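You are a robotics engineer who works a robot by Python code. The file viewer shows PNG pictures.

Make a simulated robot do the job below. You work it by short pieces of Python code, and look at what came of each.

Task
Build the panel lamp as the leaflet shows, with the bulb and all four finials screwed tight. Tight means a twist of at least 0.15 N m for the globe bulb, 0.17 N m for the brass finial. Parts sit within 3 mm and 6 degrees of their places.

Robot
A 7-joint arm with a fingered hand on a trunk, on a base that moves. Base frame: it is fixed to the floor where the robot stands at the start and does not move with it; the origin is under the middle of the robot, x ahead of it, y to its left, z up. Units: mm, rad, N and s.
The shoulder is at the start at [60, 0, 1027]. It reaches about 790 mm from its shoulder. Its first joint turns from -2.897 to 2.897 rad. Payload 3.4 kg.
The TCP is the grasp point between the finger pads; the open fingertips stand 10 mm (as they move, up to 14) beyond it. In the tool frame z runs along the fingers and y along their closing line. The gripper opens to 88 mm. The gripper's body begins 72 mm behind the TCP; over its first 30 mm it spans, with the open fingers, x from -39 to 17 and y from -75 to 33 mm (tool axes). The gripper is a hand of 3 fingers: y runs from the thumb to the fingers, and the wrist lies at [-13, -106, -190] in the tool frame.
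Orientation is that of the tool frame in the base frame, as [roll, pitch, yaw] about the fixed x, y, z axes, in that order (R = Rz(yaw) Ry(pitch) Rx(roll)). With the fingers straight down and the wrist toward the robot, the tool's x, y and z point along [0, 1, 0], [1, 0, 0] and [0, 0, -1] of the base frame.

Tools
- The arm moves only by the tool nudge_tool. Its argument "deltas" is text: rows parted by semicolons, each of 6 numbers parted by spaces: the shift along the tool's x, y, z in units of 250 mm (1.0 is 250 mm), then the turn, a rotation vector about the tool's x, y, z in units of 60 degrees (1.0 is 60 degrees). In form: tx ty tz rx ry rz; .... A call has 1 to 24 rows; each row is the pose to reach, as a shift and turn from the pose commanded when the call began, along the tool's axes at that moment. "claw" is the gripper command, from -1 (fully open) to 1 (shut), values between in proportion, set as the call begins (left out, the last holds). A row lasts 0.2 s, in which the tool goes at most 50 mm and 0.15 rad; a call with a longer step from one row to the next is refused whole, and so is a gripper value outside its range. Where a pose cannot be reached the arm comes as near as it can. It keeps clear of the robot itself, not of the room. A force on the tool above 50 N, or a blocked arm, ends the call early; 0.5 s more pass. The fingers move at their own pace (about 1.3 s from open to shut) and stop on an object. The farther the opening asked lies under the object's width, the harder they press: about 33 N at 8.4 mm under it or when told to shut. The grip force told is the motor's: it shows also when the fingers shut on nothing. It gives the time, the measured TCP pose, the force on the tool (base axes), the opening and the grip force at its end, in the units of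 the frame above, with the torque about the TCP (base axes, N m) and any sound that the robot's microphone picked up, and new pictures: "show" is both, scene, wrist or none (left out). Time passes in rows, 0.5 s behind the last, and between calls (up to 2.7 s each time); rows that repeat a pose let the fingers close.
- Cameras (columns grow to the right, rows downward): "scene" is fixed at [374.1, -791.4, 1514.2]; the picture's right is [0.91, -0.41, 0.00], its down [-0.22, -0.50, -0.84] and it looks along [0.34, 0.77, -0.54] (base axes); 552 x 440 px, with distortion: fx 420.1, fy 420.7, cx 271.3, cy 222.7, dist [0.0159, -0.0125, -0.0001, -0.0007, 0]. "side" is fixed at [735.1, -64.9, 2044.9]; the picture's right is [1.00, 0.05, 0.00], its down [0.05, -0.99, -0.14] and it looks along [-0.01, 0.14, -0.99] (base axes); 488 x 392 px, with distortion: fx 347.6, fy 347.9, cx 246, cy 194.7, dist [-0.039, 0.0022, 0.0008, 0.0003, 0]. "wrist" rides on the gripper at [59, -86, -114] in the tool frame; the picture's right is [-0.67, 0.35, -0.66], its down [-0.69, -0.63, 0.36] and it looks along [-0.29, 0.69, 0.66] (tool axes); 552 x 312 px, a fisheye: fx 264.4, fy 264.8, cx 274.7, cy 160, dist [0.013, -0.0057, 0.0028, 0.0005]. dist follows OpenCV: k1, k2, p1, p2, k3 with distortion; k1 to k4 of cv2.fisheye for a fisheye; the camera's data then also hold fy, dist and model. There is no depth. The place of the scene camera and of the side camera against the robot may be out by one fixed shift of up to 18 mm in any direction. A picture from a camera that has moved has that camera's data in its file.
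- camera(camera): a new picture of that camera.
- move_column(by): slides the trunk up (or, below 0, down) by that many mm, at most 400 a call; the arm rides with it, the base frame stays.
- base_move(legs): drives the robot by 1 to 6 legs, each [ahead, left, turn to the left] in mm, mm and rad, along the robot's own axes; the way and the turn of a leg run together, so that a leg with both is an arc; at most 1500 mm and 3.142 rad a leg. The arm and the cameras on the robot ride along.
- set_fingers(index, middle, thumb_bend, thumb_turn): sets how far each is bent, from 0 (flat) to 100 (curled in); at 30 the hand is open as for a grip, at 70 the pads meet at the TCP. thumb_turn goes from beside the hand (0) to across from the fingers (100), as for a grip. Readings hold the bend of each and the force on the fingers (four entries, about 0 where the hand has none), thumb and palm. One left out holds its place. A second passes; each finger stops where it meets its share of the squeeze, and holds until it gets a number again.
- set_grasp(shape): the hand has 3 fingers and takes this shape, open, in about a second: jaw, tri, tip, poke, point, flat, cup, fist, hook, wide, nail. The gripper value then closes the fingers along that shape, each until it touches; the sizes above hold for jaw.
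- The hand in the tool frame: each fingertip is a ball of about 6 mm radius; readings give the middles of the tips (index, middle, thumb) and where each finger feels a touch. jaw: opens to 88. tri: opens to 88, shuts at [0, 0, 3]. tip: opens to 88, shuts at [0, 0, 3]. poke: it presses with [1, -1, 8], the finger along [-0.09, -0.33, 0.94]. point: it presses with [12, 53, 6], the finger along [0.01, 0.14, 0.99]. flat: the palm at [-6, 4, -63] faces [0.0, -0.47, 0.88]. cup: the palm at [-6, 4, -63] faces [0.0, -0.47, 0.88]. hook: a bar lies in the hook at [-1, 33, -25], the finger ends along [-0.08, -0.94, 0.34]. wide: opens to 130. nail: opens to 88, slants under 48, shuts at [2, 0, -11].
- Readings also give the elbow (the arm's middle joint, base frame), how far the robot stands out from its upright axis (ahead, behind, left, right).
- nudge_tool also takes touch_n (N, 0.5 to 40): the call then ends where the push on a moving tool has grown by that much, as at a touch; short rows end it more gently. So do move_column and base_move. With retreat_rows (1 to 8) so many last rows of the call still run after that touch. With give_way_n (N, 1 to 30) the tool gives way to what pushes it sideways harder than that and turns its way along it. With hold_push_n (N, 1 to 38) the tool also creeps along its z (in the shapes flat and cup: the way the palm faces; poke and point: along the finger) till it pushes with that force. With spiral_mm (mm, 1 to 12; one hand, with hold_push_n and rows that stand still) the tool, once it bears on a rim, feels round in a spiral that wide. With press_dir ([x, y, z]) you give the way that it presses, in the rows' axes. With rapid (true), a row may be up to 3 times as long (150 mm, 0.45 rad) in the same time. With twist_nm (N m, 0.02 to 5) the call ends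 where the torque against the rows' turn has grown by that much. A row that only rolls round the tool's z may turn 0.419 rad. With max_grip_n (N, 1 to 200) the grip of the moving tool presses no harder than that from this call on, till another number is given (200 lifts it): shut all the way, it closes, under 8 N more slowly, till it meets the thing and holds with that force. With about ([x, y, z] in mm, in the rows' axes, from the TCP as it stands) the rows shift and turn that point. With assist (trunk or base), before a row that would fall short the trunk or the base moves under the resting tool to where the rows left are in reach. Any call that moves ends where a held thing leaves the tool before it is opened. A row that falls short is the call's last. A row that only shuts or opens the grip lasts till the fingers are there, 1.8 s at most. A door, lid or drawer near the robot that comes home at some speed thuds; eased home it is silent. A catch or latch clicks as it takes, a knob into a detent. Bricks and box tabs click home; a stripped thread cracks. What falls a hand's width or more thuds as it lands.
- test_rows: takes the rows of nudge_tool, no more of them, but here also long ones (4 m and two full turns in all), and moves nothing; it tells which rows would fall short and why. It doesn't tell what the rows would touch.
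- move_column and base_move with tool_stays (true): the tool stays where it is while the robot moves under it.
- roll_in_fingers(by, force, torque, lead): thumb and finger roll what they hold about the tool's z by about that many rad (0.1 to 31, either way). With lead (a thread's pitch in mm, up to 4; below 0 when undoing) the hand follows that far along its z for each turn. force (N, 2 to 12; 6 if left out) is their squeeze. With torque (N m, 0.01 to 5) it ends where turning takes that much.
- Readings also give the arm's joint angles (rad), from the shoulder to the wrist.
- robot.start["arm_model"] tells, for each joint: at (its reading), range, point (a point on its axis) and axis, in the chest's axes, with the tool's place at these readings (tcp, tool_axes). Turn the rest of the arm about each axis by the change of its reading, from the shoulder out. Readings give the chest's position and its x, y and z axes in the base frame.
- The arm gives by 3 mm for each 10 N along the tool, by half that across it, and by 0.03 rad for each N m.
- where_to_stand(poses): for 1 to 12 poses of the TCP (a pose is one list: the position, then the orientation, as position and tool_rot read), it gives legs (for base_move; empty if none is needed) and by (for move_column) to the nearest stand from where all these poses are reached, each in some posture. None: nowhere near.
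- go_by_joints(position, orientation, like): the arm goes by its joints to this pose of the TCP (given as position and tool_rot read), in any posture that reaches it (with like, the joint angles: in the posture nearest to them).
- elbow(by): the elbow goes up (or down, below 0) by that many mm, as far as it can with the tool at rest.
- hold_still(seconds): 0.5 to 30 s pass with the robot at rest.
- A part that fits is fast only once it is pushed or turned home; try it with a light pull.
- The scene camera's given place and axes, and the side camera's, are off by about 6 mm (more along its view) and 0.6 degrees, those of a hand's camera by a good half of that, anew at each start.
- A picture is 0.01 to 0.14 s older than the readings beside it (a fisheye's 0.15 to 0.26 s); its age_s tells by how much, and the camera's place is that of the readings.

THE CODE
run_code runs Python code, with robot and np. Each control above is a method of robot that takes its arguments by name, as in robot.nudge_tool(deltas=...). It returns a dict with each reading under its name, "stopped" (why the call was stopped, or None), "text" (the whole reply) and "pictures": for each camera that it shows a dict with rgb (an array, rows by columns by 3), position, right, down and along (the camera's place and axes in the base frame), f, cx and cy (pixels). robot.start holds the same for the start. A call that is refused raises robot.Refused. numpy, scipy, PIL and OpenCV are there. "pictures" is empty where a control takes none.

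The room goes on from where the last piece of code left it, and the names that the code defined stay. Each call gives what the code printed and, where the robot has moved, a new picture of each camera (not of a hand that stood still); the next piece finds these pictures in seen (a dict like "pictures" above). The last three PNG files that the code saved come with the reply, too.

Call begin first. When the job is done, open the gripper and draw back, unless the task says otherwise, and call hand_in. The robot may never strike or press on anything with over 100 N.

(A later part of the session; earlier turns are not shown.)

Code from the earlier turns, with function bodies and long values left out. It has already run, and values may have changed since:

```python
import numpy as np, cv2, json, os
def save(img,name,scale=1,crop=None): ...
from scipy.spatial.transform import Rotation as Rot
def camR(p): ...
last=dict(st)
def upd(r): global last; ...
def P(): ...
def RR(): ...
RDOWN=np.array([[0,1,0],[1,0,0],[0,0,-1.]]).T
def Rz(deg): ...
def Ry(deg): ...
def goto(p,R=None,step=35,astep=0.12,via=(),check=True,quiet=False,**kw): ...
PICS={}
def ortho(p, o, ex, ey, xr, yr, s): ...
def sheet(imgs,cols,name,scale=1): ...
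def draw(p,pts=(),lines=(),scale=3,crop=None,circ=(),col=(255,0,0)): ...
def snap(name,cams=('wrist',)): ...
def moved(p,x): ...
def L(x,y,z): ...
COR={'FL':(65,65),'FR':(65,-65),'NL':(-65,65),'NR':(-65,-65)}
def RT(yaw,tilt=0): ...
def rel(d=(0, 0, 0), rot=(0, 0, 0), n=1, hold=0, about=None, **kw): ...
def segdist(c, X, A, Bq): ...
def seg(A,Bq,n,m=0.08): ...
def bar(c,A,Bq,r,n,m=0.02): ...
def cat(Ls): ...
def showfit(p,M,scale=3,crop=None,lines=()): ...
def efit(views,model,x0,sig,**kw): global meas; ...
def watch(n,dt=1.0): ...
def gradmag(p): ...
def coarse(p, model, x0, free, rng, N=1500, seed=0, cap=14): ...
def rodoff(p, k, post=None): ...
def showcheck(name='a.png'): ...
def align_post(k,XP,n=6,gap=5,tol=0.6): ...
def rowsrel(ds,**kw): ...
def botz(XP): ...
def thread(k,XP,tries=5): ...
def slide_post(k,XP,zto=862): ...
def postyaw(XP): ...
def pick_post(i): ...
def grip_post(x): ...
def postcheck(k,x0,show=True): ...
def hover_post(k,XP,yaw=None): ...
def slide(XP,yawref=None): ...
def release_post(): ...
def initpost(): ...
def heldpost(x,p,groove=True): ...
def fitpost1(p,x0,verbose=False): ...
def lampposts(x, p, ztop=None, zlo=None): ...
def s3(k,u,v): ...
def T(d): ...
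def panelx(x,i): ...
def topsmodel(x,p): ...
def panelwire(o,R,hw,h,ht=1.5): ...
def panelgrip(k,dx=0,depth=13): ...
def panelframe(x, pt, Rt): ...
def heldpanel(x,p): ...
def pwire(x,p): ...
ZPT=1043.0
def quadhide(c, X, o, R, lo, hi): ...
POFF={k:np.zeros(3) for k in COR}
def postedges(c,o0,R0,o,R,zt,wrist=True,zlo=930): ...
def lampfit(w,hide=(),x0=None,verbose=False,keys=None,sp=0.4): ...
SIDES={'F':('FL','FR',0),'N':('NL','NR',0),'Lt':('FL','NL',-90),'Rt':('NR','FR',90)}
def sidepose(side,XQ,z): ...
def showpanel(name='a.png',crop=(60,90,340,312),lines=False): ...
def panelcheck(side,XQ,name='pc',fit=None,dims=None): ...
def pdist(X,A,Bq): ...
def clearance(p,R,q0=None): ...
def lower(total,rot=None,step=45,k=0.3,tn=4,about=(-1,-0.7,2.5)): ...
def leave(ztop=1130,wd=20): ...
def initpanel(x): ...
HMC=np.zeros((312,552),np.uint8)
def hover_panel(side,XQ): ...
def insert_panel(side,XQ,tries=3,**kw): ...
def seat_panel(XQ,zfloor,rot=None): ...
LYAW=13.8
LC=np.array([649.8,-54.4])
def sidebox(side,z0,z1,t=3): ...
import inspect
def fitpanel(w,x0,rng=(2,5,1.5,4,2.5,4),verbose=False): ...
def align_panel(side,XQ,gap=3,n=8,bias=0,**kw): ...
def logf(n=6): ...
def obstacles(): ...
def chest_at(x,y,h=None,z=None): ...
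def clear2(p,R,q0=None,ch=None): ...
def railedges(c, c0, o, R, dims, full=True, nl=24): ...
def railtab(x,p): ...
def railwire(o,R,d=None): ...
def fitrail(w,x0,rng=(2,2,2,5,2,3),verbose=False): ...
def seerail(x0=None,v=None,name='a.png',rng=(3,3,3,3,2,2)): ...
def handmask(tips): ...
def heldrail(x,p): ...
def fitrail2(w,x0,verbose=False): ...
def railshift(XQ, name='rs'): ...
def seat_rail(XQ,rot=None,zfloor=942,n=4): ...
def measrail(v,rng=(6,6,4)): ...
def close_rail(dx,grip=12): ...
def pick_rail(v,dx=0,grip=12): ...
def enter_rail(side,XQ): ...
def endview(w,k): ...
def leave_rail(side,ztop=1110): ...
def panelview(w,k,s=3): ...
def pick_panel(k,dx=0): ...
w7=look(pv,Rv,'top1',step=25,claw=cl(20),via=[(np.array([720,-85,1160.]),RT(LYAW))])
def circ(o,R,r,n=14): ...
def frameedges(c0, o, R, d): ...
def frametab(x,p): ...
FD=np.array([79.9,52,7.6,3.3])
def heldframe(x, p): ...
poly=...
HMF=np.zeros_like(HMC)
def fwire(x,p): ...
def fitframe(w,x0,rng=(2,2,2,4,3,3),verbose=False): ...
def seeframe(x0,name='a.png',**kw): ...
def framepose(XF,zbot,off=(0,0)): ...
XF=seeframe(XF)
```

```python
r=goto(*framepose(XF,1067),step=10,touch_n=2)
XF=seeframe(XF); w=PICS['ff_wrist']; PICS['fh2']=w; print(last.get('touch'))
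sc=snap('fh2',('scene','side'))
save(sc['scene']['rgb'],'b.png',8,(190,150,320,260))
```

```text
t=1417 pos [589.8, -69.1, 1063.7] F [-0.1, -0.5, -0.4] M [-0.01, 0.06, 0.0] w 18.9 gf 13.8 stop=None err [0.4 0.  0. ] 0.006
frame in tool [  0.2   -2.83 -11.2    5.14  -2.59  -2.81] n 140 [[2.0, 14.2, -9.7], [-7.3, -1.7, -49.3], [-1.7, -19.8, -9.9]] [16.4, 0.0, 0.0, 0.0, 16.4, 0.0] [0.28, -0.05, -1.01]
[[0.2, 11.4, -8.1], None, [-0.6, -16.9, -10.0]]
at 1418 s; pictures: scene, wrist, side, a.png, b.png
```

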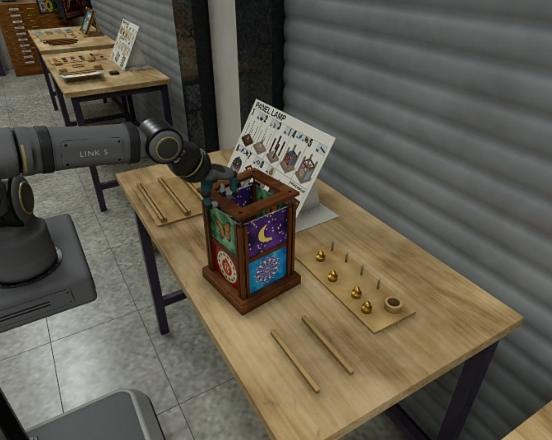

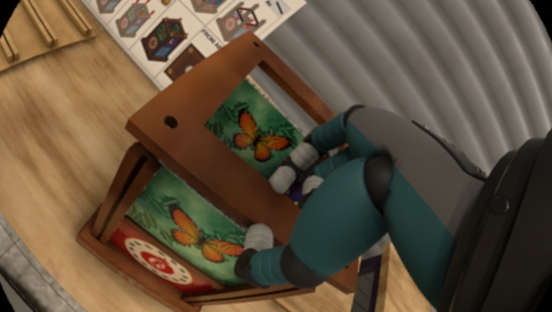

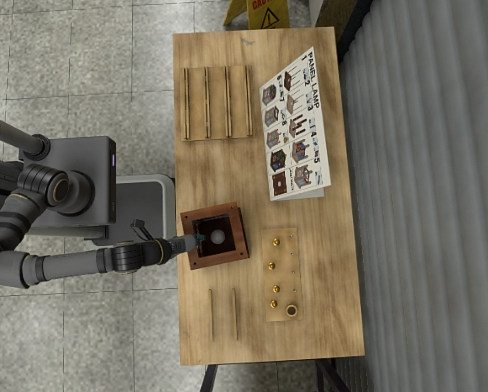

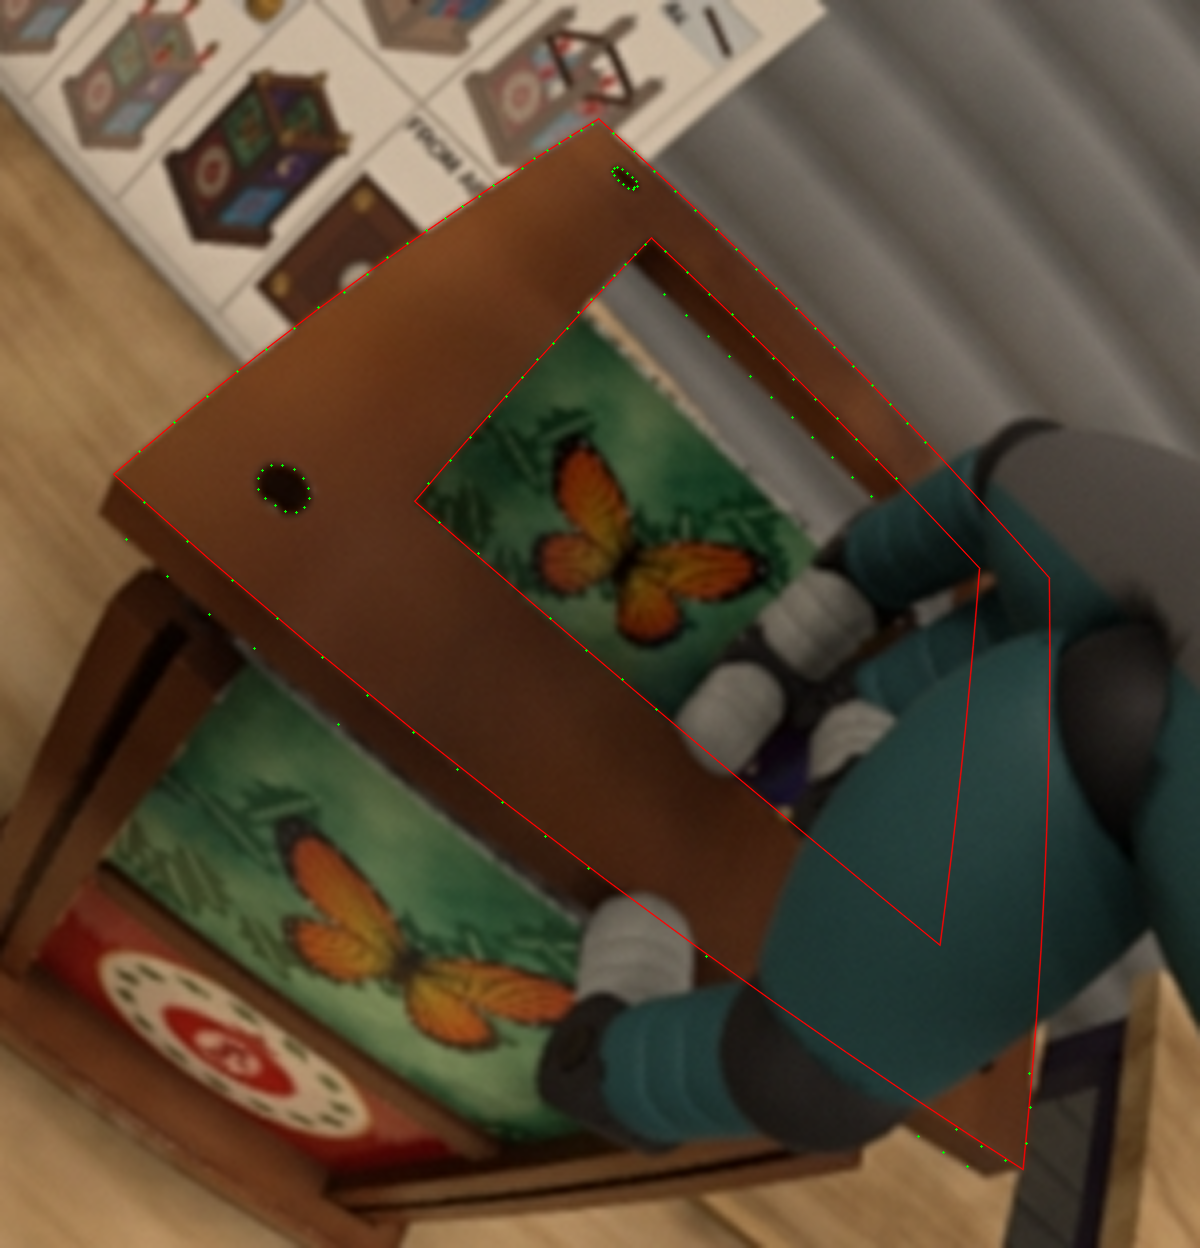

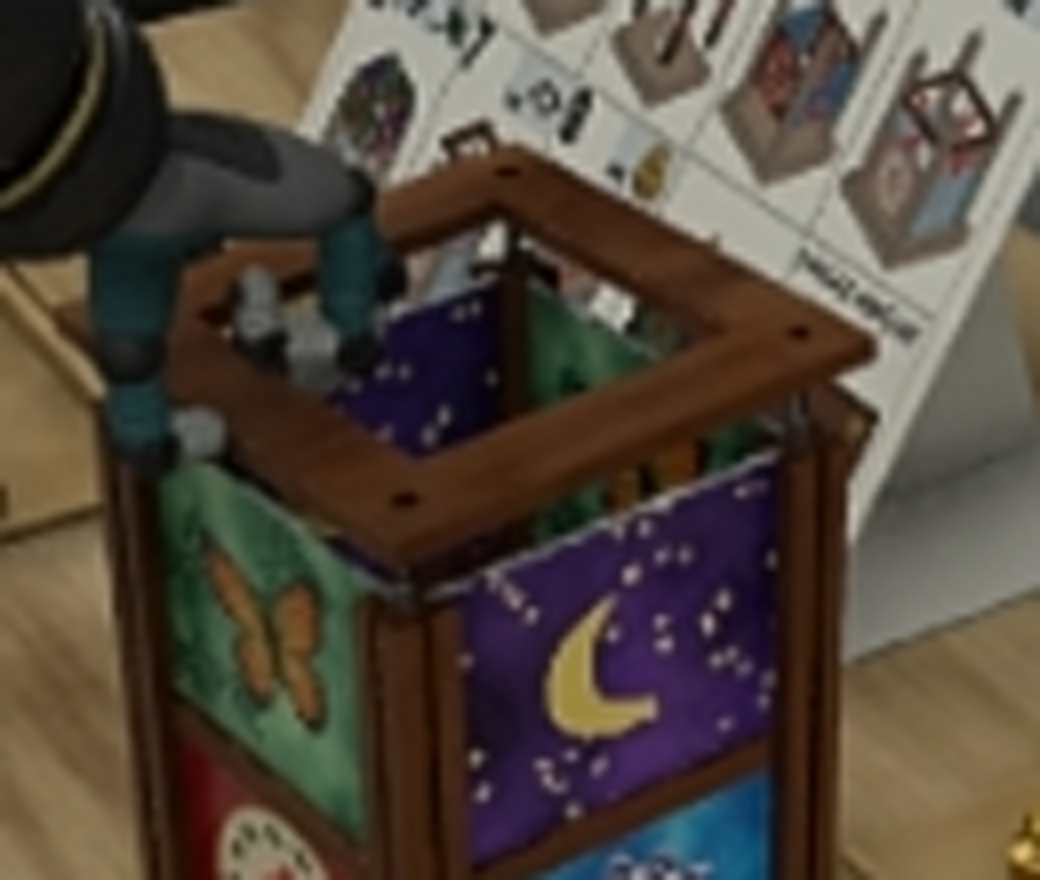

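```python
print(POFF,ZPT,LC,LYAW)
ims=[ortho(w7,L(*COR[k],1060),-Rz(LYAW)[:,1],-Rz(LYAW)[:,0],(-18,18),(-18,18),12) for k in('FL','FR','NL','NR')]
for im in ims: cv2.circle(im,(216,216),33,(255,0,0),1)
sheet([np.clip((im/255.)**0.7*255*1.1,0,255).astype(np.uint8) for im in ims],2,'a.png')
```

```text
{'FL': array([0., 0., 0.]), 'FR': array([0., 0., 0.]), 'NL': array([0., 0., 0.]), 'NR': array([0., 0., 0.])} 1043.0 [649.8 -54.4] 13.8
at 1418 s; pictures: a.png
```

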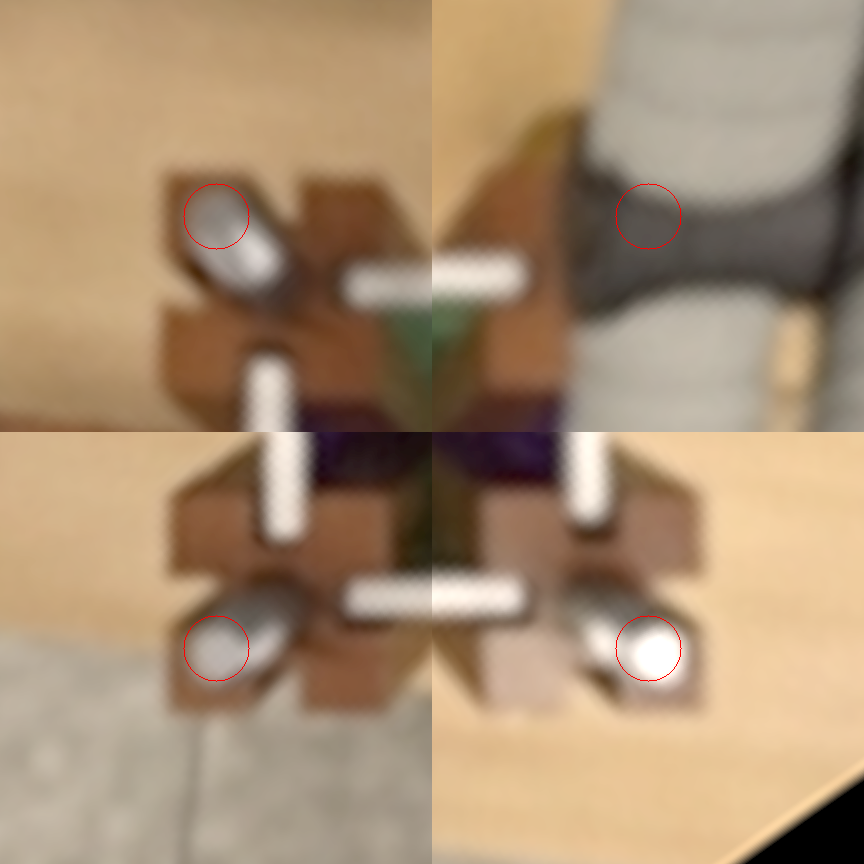

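```python
RL=Rz(LYAW)
def lampmodel(y,p):
    # y: post shifts FL,FR,NL,NR (8), F and N panel shifts at left and right end (4), panel top, base half size, base top, rod top
    c=p['position0']; Ls=[]
    for i,k in enumerate(('FL','FR','NL','NR')):
        a,b=COR[k]; X,Tn=postedges(c,L(a,b,0),RL,L(a+y[2*i],b+y[2*i+1],0),RL,1043,True,zlo=870); Ls.append((X[:-6],Tn[:-6]))
    nposts=sum(len(l[0]) for l in Ls)
    for j,a in enumerate((65,-65)):
        for s in(-1,1): Ls.append(seg(L(a+y[8+2*j]+s*1.55,52,y[12]),L(a+y[9+2*j]+s*1.55,-52,y[12]),30,0))
    hb=y[13]
    Ls+= [seg(L(-hb,hb,y[14]),L(-hb,-hb,y[14]),30,0.03),seg(L(-hb,hb,y[14]),L(hb,hb,y[14]),30,0.03)]
    for k in COR:
        X,Tn=circ(L(*COR[k],y[15]),RL,2.65,12); out=(X-L(*COR[k],y[15]))@(L(*COR[k],y[15])-c)>0.3*2.65*np.linalg.norm((L(*COR[k],1060)-c)[:2])
        Ls.append((X,Tn)); Ls.append(bar(c,L(*COR[k],1050),L(*COR[k],1058),2.75,4))
    X,Tn=cat(Ls)
    if 'sel' not in p:
        ok=np.ones(len(X),bool); H=list(p.get('hide',[]))+[sidebox(s,852,1041,1.0) for s in SIDES]
        for o,R,lo,hi in H: ok&=~quadhide(c,X,o,R,lo,hi)
        for k in COR: ok&=~quadhide(c,X,L(*COR[k],0),RL,[-9,-9,850],[9,9,1042])
        n=len(X)-80
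        for k in COR: ok[:n]&=segdist(c,X[:n],L(*COR[k],1044),L(*COR[k],1060))>4
        for i,k in enumerate(COR):
            sl=slice(n+20*i,n+20*i+12); d=(L(*COR[k],0)-c)[:2]; ok[sl]&=(X[sl]-L(*COR[k],0))[:,:2]@d>0
        p['sel']=ok
    return X[p['sel']],Tn[p['sel']]
def framehide(XF,w,m=2):
    o,R=panelframe(XF,w['tcp'],w['R']); o=o+R@[0,66,0]
    return [(o,R,[-80-m,s*66-14-m,-m],[80+m,s*66+14+m,8+m]) for s in(-1,1)]+[(o,R,[s*66-14-m,-80-m,-m],[s*66+14+m,80+m,8+m]) for s in(-1,1)]
XF1=np.array([0.26,-2.64,-11.66,5.94,-2.33,-1.55])
V=[w7,PICS['fh1'],PICS['fh2']]
for w_,xf in zip(V,(None,XF1,XF)):
    w_['position0']=w_['position'].copy(); w_.pop('sel',None)
    if xf is not None: w_['hide']=framehide(xf,w_); w_['mask']=HMF
LY0=np.r_[np.zeros(12),1042.5,90,852,1060]
save(draw(PICS['fh1'],pts=lampmodel(LY0,PICS['fh1'])[0],scale=4,crop=(50,60,350,312)),'a.png')
```

```text
at 1418 s; pictures: a.png
```

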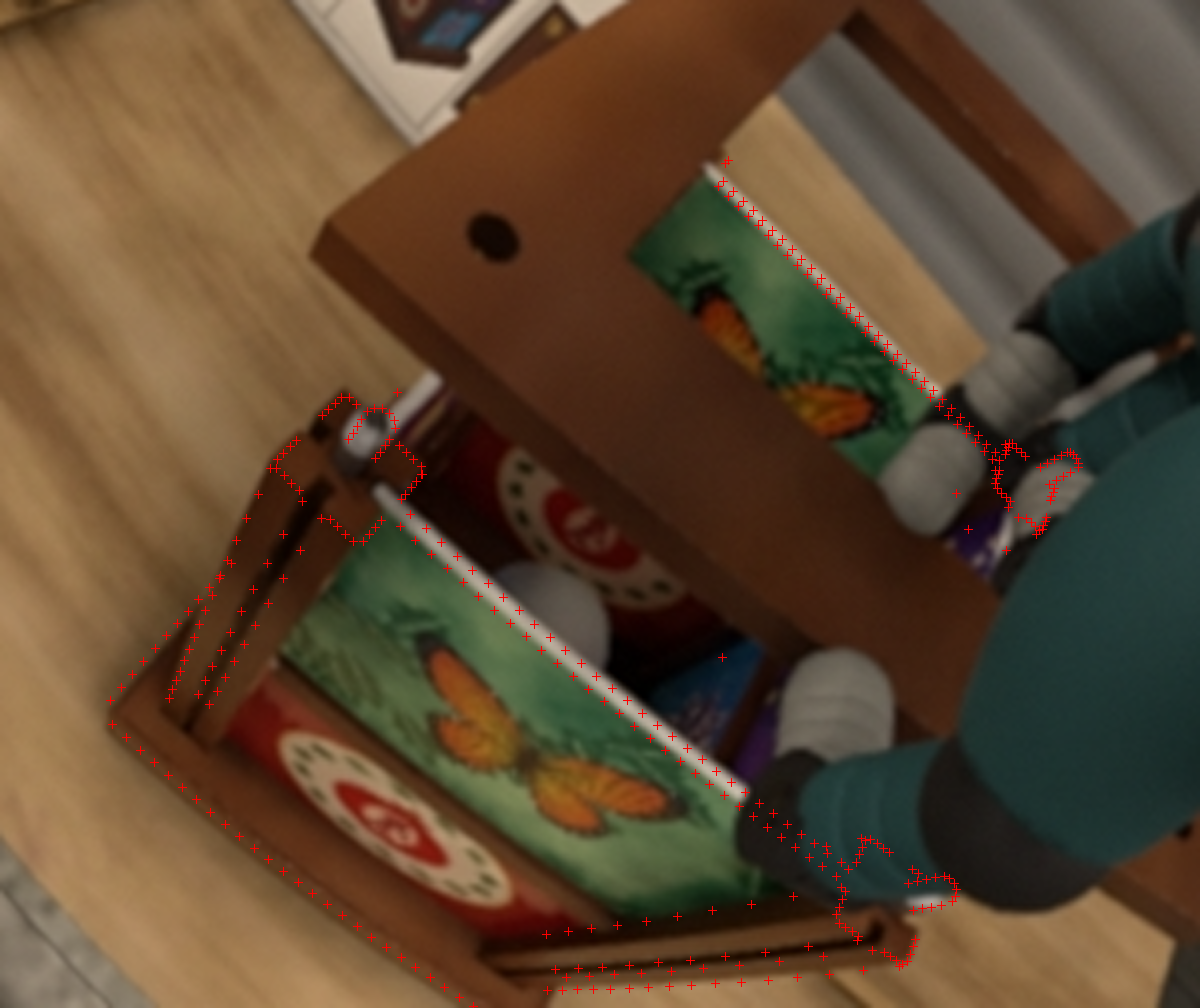

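```python
src=inspect.getsource(lampmodel).replace("seg(L(-hb,hb,y[14]),L(-hb,-hb,y[14]),30,0.03)","seg(L(-hb,hb,y[14]),L(-hb,-hb,y[14]),20,0.03),seg(L(-hb,hb,821),L(-hb,-hb,821),20,0.03)")
exec(src)
for w_ in V: w_.pop('sel',None)
LY0[13]=87
LY,cs,Ms=efit(V,lampmodel,LY0,[0.5]*8+[0.7]*4+[1,3,2,1.5],srchs=(2.5,1.5,1,1),camsig=(1.2,0.006))
for w_,c in zip(V,cs): print(c['position']-w_['position'],np.degrees(Rot.from_matrix(camR(c).T@camR(w_)).as_rotvec()))
sheet([showfit(cs[i],Ms[i],3,(30,40,350,312)) for i in range(3)],2,'a.png')
def holes(w,c,XF):
    # frame pose in the lamp's axes, with the hand's pose corrected as the camera's was
    Q=camR(c).T@camR(w); tcp=c['position']+Q@(w['tcp']-w['position']); o,R=panelframe(XF,tcp,Q@w['R']); o=o+R@[0,66,8]
    H={k:RL.T@(o+R@[b,a,0]-L(a,b,LY[15])) for k,(a,b) in COR.items()}
    return H,o,R
H,o,R=holes(V[2],cs[2],XF); print(H)
```

```text
fit [   0.14   -0.09    0.98   -0.32    0.65   -0.47    0.7    -0.05    0.62    1.38    0.99    1.09 1041.61   87.04  851.28 1057.64] +- [0.24 0.19 0.36 0.29 0.16 0.13 0.19 0.19 0.23 0.28 0.16 0.19 0.17 0.25 1.21 0.49] n 719 med 0.11 px
[ 1.59  0.74 -1.91] [-0.06  0.22 -0.04]
[ 0.48 -0.73 -1.76] [-0.01 -0.15 -0.19]
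[ 0.18 -0.15 -2.24] [-0.02 -0.2   0.05]
{'FL': array([-0.38,  1.79,  8.13]), 'FR': array([2.12, 1.82, 9.4 ]), 'NL': array([-0.34, -0.73,  6.39]), 'NR': array([ 2.16, -0.7 ,  7.66])}
at 1418 s; pictures: a.png
```

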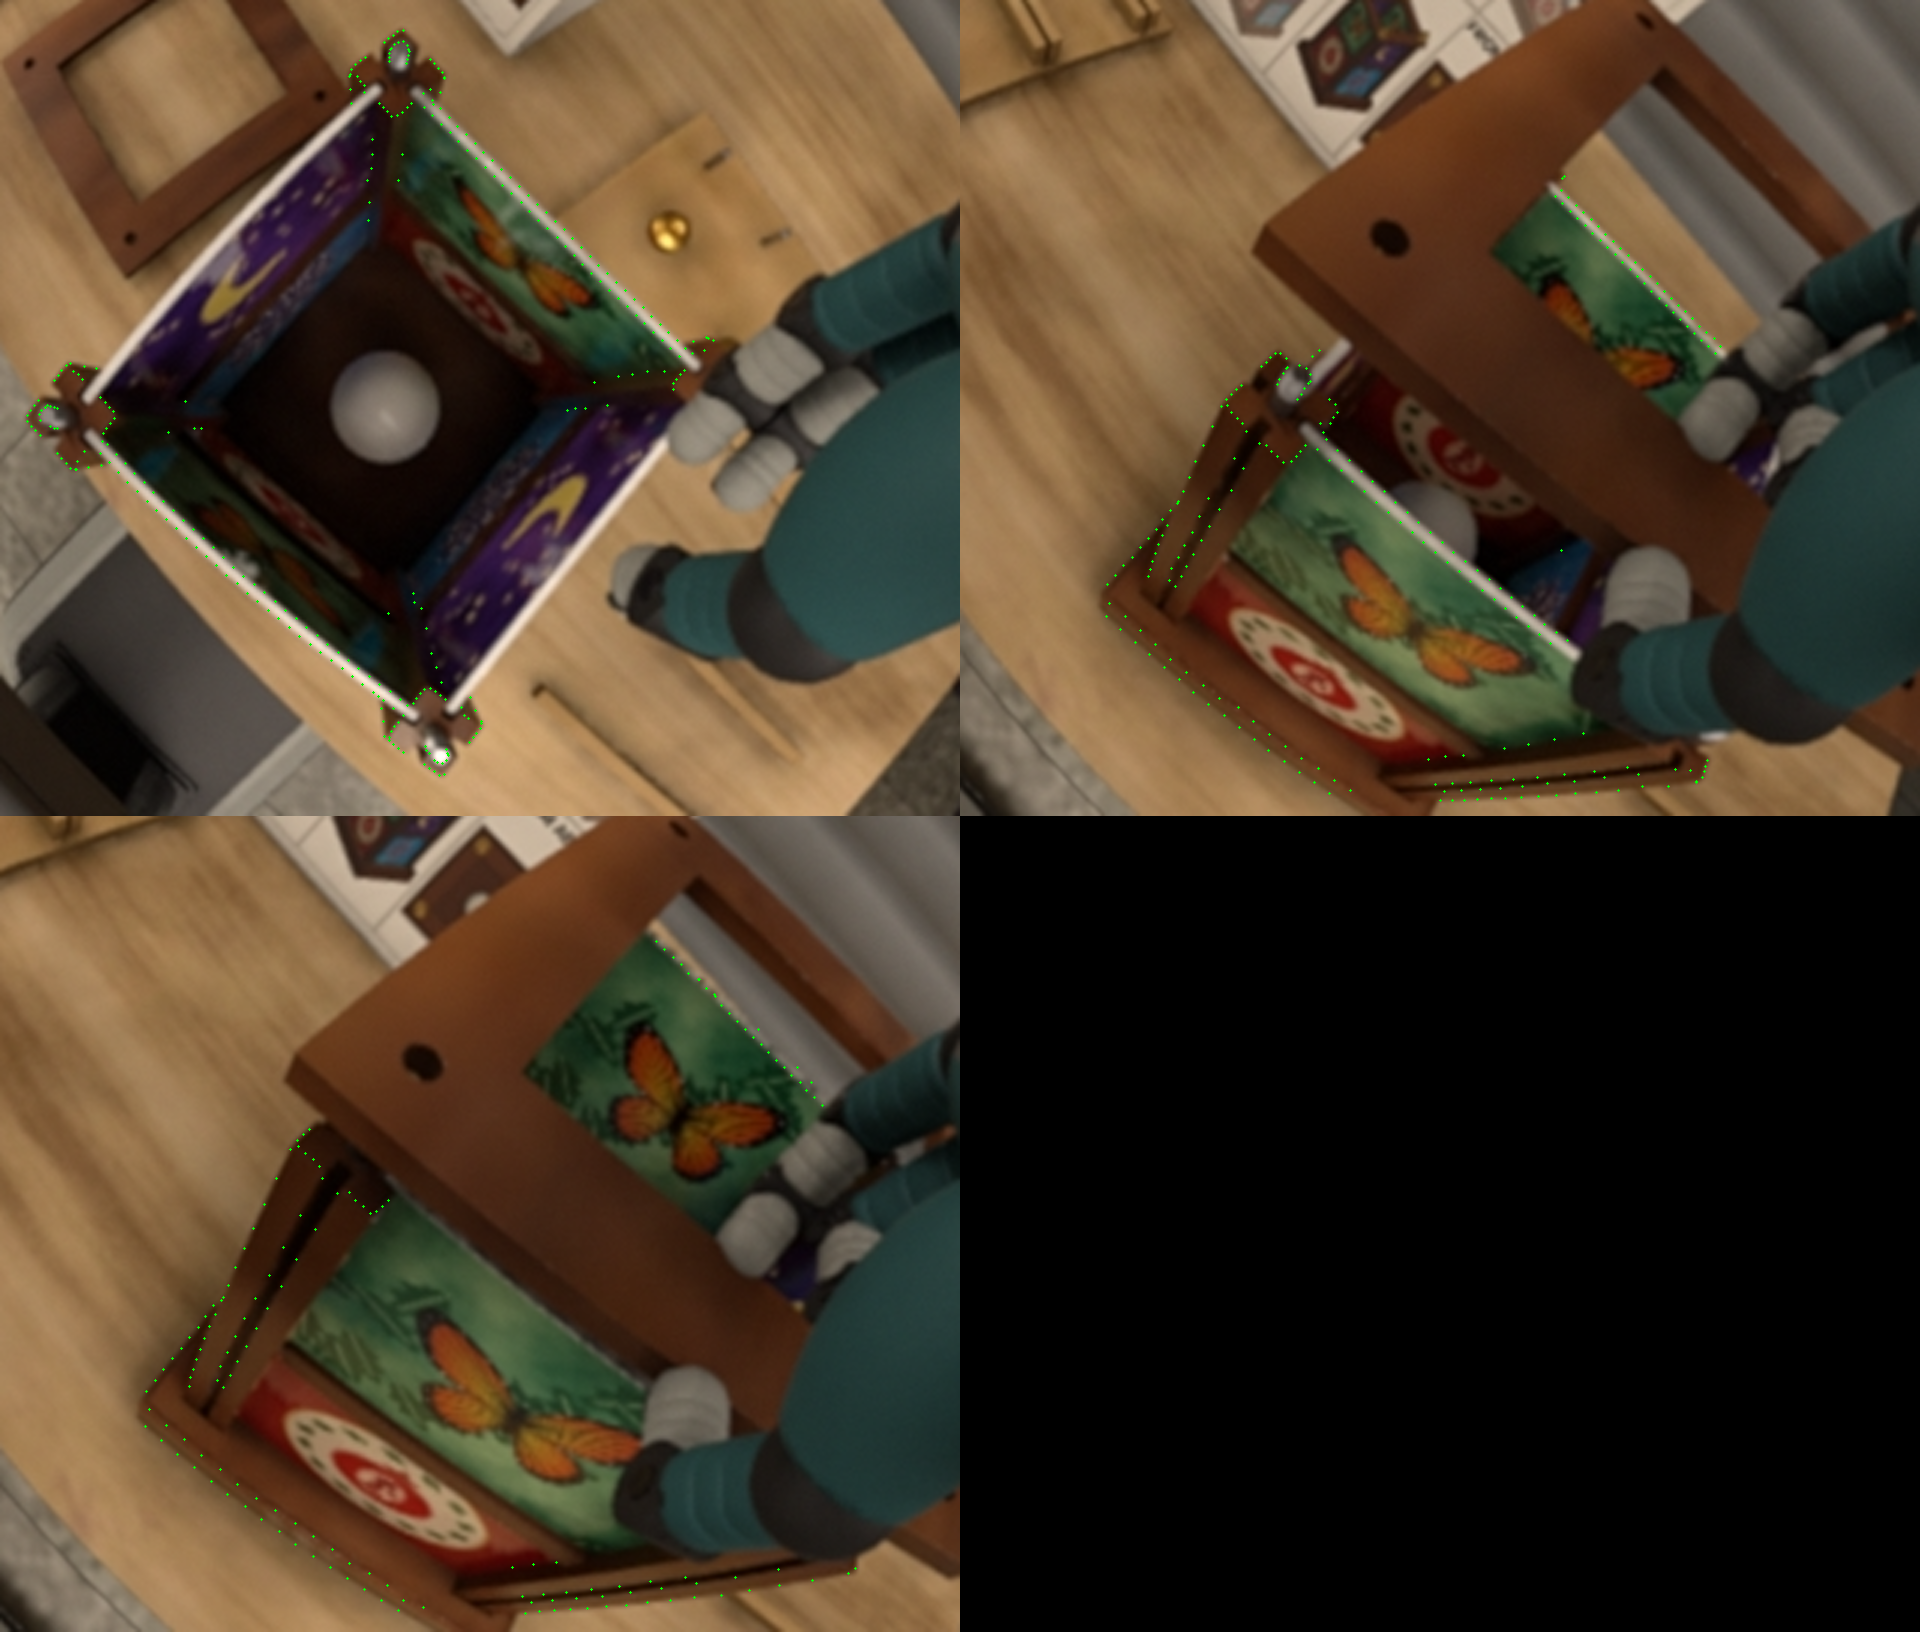

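```python
RODOFF=np.array([0.3,-0.1,0])
def framecheck(XF):
    w=snap('fc'); XF,M1=fitframe(w,XF,rng=(1.5,1.5,1.5,3,2,3))
    w['position0']=w['position'].copy(); w['hide']=framehide(XF,w)
    m=lambda x,p:(lambda XT:(XT[0]-np.array(x[:3]),XT[1]))(lampmodel(LY,p))
    d=coarse(w,m,[0.3,0,-2.],(0,1,2),(2.5,2.5,2.5),N=600)
    w2=moved(w,np.r_[d,0,0,0])
    _,cs,Ms=efit([w2],lambda x,p:lampmodel(LY,p),[0.],[1.],srchs=(1.5,1,1),camsig=(1.5,0.005),verbose=False)
    H,o,R=holes(w,cs[0],XF); H={k:h-RODOFF for k,h in H.items()}
    print('XF',XF,'cam',cs[0]['position']-w['position'],'n',fitframe.n,Ms[0][2].sum(),'F',last.get('mean force'),last['finger forces']); print('   ',' '.join('%s %s'%(k,h.round(1)) for k,h in H.items()))
    framecheck.im=(w,[np.r_[M1[0],Ms[0][0]],None,np.r_[M1[2],Ms[0][2]]])
    return XF,H,o,R
def align_frame(XF,gap=3,n=6,lean=0.6):
    for i in range(n):
        XF,H,o,R=framecheck(XF); A=np.array(list(H.values()))
        tgt=Rz(LYAW)@Ry(-lean)@RDOWN; rv=np.degrees(Rot.from_matrix(tgt@R.T).as_rotvec()); rl=RL.T@rv
        e=-A.mean(0); dz=gap-(H['NL'][2]+H['NR'][2])/2-66*np.radians(lean)*0
        e[2]=gap+65*np.radians(lean)-A[:,2].mean()
        if np.abs(A[:,:2]).max()>7: print('odd'); return False,XF,H
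        if np.linalg.norm(A[:,:2],axis=1).max()<0.75 and abs(e[2])<1.5 and np.abs(rl[:2]).max()<0.8: return True,XF,H
        if abs(e[2])<1: e[2]=0
        if abs(rl[0])<0.3: rl[0]=0
        if abs(rl[1])<0.4: rl[1]=0
        if np.abs(A[:,:2]).max()<1.5: e[:2]*=0.8; rl[2]*=0.8
        oo,RRr=panelframe(XF,np.zeros(3),np.eye(3))
        r=rel(RL@e,rot=RL@rl,n=2,hold=2,about=oo+RRr@[0,66,8],touch_n=2)
    return False,XF,H
ok,XF,H=align_frame(XF); print(ok)
save(showfit(*framecheck.im,4,(60,10,380,312)),'a.png')
```

```text
XF [  0.2   -2.84 -11.22   5.15  -2.59  -2.82] cam [ 0.25 -0.1  -2.2 ] n 141 153 F [0.28, -0.05, -1.01] [16.4, 0.0, 0.0, 0.0, 16.4, 0.0]
    FL [-0.6  1.9  8.1] FR [1.9 1.9 9.4] NL [-0.6 -0.6  6.4] NR [ 1.9 -0.6  7.7]
t=1419 pos [589.1, -68.8, 1058.4] F [0.2, -0.3, -1.5] M [-0.01, 0.04, 0.0] w 18.9 gf 13.9 stop=None [-0.02, 0.01, -0.59] 
XF [  0.23  -2.66 -10.91   5.12  -2.64  -2.86] cam [ 0.26  0.47 -1.53] n 149 156 F [-0.02, 0.01, -0.59] [16.4, 0.0, 0.0, 0.0, 16.3, 0.0]
    FL [0.7 0.3 4.9] FR [0.5 0.3 5.1] NL [0.7 0.4 2.3] NR [0.6 0.4 2.5]
t=1420 pos [589.7, -69.1, 1060.7] F [0.5, -0.1, -0.2] M [0.0, 0.03, -0.01] w 19.0 gf 14.3 stop=None [0.17, -0.22, -0.44] 
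XF [  0.72  -2.93 -11.33   5.19  -2.39  -0.53] cam [ 0.27 -0.09 -2.59] n 149 147 F [0.17, -0.22, -0.44] [16.1, 0.1, 0.0, 0.0, 16.0, 0.1]
    FL [ 2.3 -5.2  4.2] FR [-3.1 -5.1  3.7] NL [2.4 0.2 3.5] NR [-3.   0.3  3.1]
t=1421 pos [588.6, -70.0, 1060.9] F [-0.1, 0.1, -0.9] M [-0.01, 0.05, 0.06] w 19.3 gf 14.1 stop=None [0.07, 0.16, -0.76] 
XF [  0.69  -2.91 -11.38   5.22  -2.38  -0.49] cam [ 0.73 -0.87 -2.88] n 149 154 F [0.07, 0.16, -0.76] [16.1, 0.0, 0.0, 0.0, 16.1, 0.0]
    FL [-0.6 -0.4  3.9] FR [-0.  -0.4  3.6] NL [-0.6 -1.   3.7] NR [-0.  -1.   3.4]
t=1422 pos [589.2, -70.3, 1059.5] F [0.5, 0.3, -1.0] M [-0.02, 0.05, -0.02] w 19.3 gf 13.8 stop=None [-0.17, 0.08, -0.75] 
XF [  0.7   -2.89 -11.38   5.24  -2.37  -0.47] cam [ 0.95  0.04 -2.55] n 146 154 F [-0.17, 0.08, -0.75] [16.1, 0.1, 0.0, 0.1, 16.0, 0.0]
    FL [0.2 0.  4.5] FR [-0.1  0.   4. ] NL [0.2 0.3 2.6] NR [-0.1  0.3  2.1]
True
at 1422 s; pictures: scene, wrist, side, a.png
```

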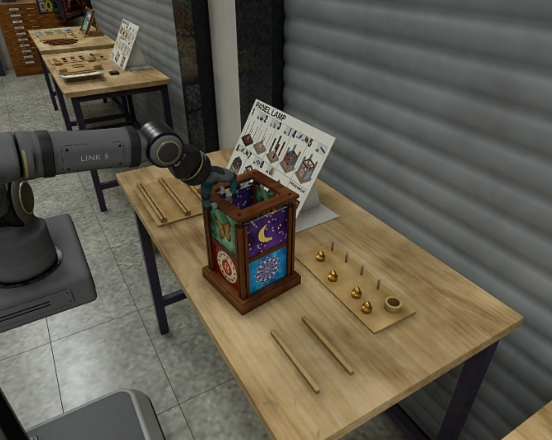

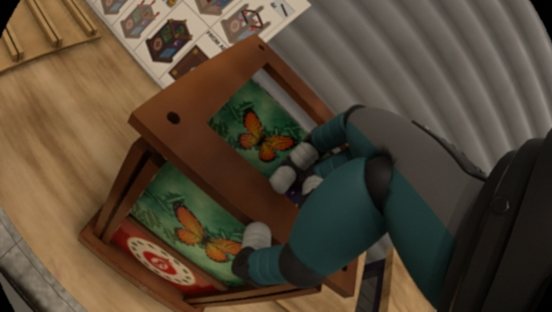

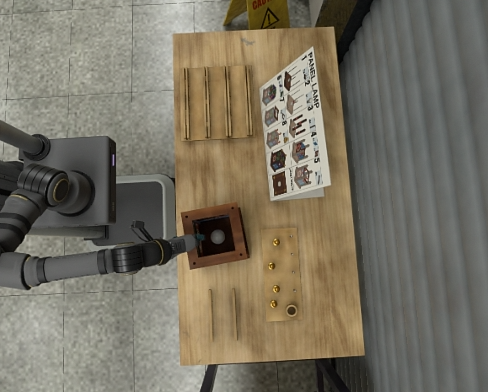

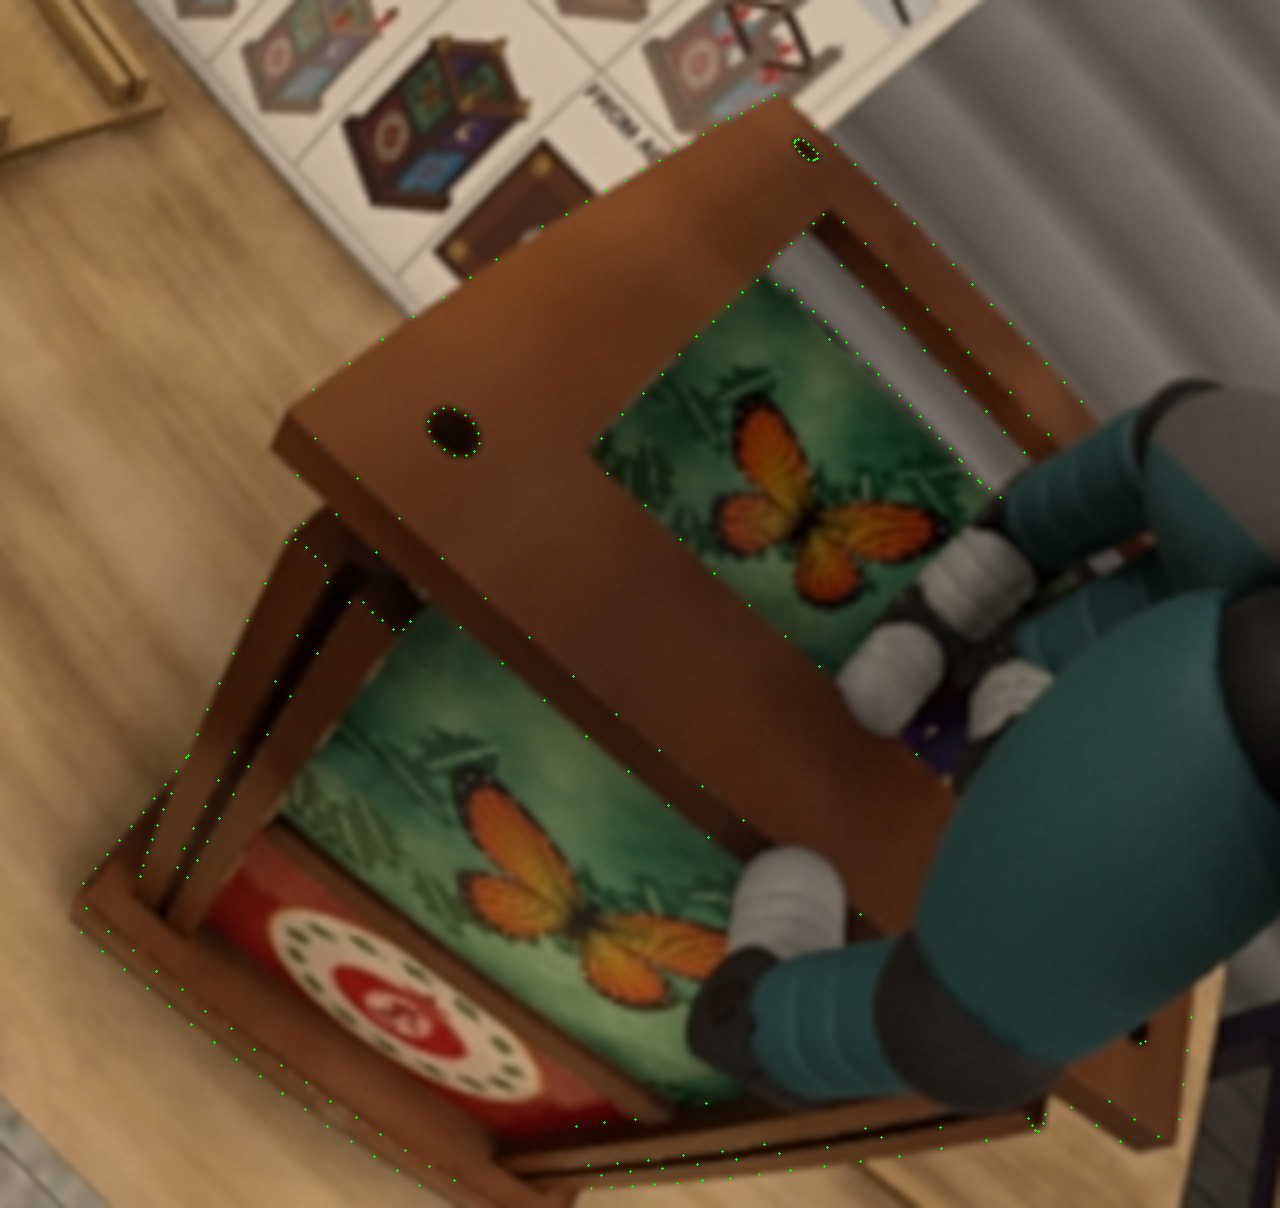

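```python
r=rel([0,0,-7],n=5,hold=2,touch_n=1.5)
XF,H,o,R=framecheck(XF)
save(showfit(*framecheck.im,4,(60,10,380,312)),'a.png')
save(snap('fs',('scene',))['rgb'],'b.png',8,(190,150,320,260))
```

```text
t=1424 pos [589.2, -68.8, 1052.2] F [-0.1, 0.3, -0.2] M [0.02, 0.03, -0.04] w 19.3 gf 14.0 stop=None [-0.03, -0.15, -0.99] 
XF [  0.57  -2.97 -11.42   5.29  -2.33  -0.84] cam [ 0.96  0.27 -1.95] n 149 136 F [-0.03, -0.15, -0.99] [16.5, 0.1, 0.0, 0.0, 16.6, 0.0]
    FL [-0.1  0.4 -1.5] FR [-0.1  0.4 -2.2] NL [-0.1  0.4 -3.3] NR [-0.1  0.4 -4. ]
at 1424 s; pictures: scene, wrist, side, a.png, b.png
```

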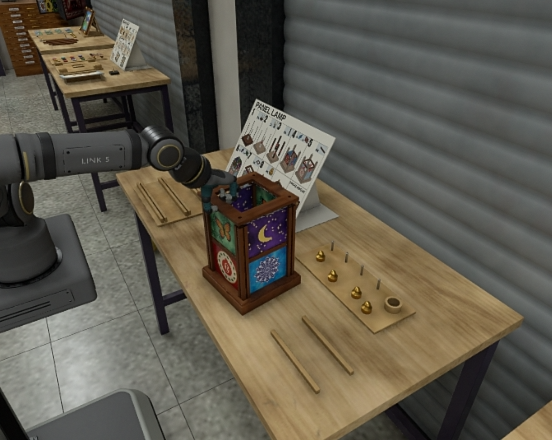

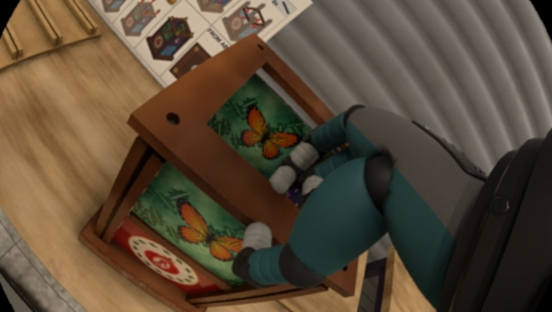

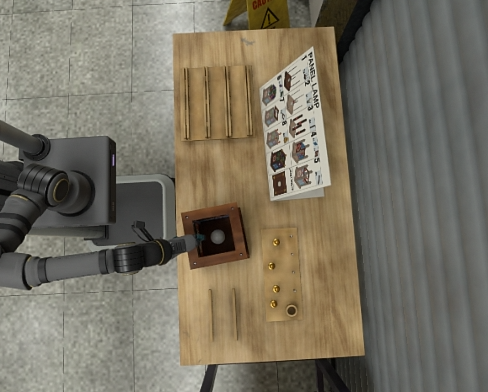

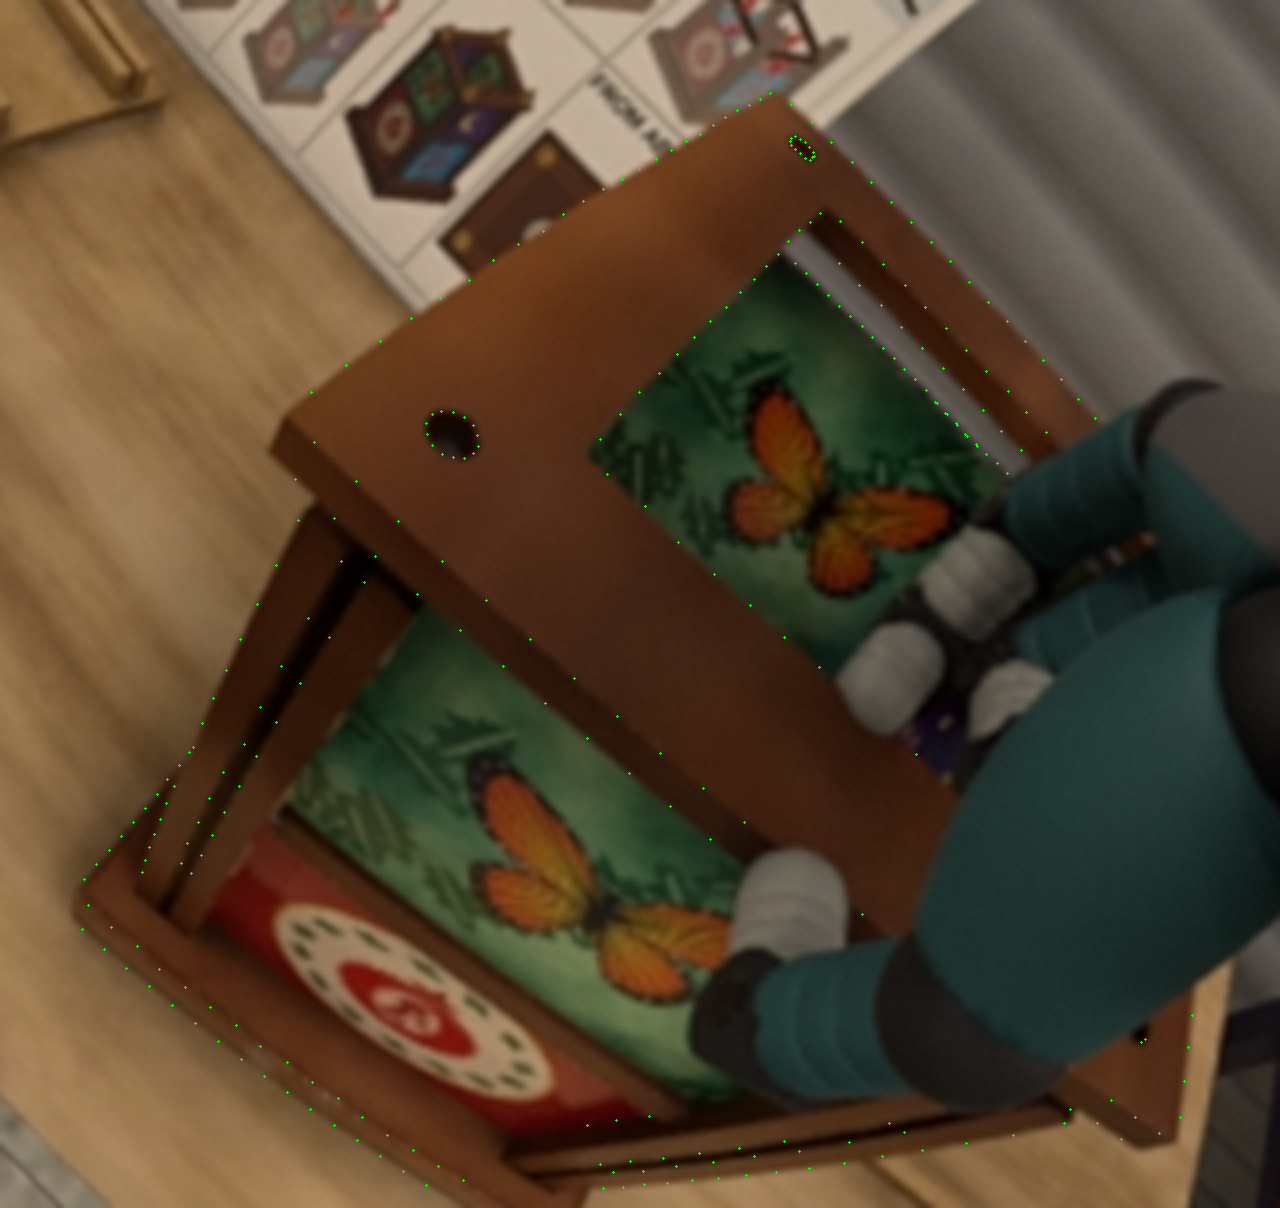

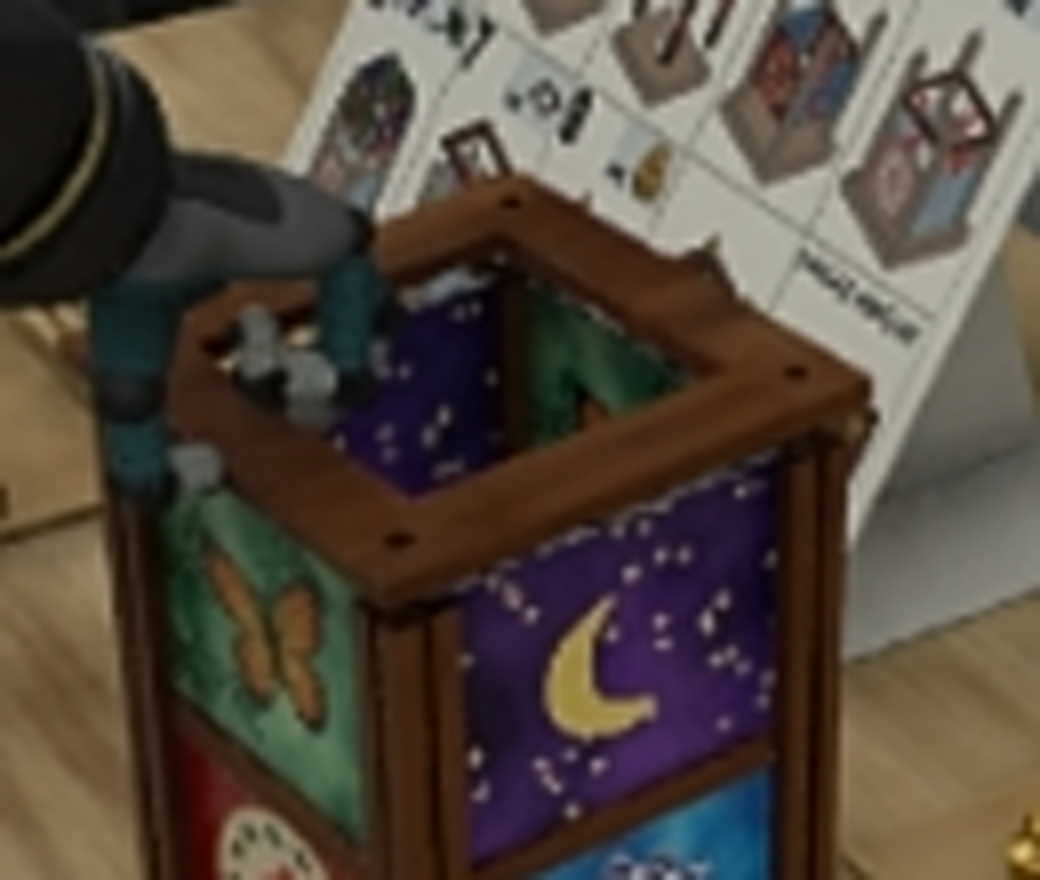

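```python
r=rel([0,0,-5],rot=RL@[0,0.6,0],n=4,hold=2,touch_n=2,about=XF[:3])
XF,H,o,R=framecheck(XF)
if not r['stopped']:
    r=rel([0,0,-10],n=8,touch_n=2.5); XF,H,o,R=framecheck(XF)
save(showfit(*framecheck.im,4,(60,10,380,312)),'a.png')
save(snap('fs',('scene',))['rgb'],'b.png',8,(190,150,320,260))
```

```text
t=1425 pos [588.8, -68.6, 1047.4] F [0.4, -1.8, -1.6] M [0.01, 0.06, -0.02] w 19.3 gf 14.6 stop=None [0.37, -1.41, -0.35] 
XF [  0.52  -2.97 -11.44   5.4   -2.48  -0.76] cam [0.91 0.12 0.71] n 148 103 F [0.37, -1.41, -0.35] [16.9, 0.1, 0.0, 0.0, 16.7, 0.0]
    FL [-0.1  0.6 -6.8] FR [-0.1  0.6 -6.9] NL [-0.1  0.6 -6.5] NR [-0.1  0.6 -6.6]
t=1427 pos [589.8, -71.6, 1041.1] F [1.7, -4.9, 0.4] M [0.04, -0.12, -0.24] w 15.7 gf 14.1 stop=stopped in row 7: the force on the tool changed by as much as was asked; the commanded pose now lies on the row's line, as far along as the tool got  ["stopped in row 7: the force on the tool changed by as much as was asked; the commanded pose now lies on the row's line, as far along as the tool got"]
XF [  2.62  -3.88 -11.8    5.55  -2.41  -0.92] cam [ 1.05  0.88 -0.73] n 135 120 F None [17.6, 0.0, 0.1, 0.0, 17.7, 0.0]
    FL [ -0.4  -0.1 -14.2] FR [ -1.1  -0.1 -14.5] NL [ -0.4   0.6 -13.9] NR [ -1.1   0.6 -14.3]
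at 1427 s; pictures: scene, wrist, side, a.png, b.png
```

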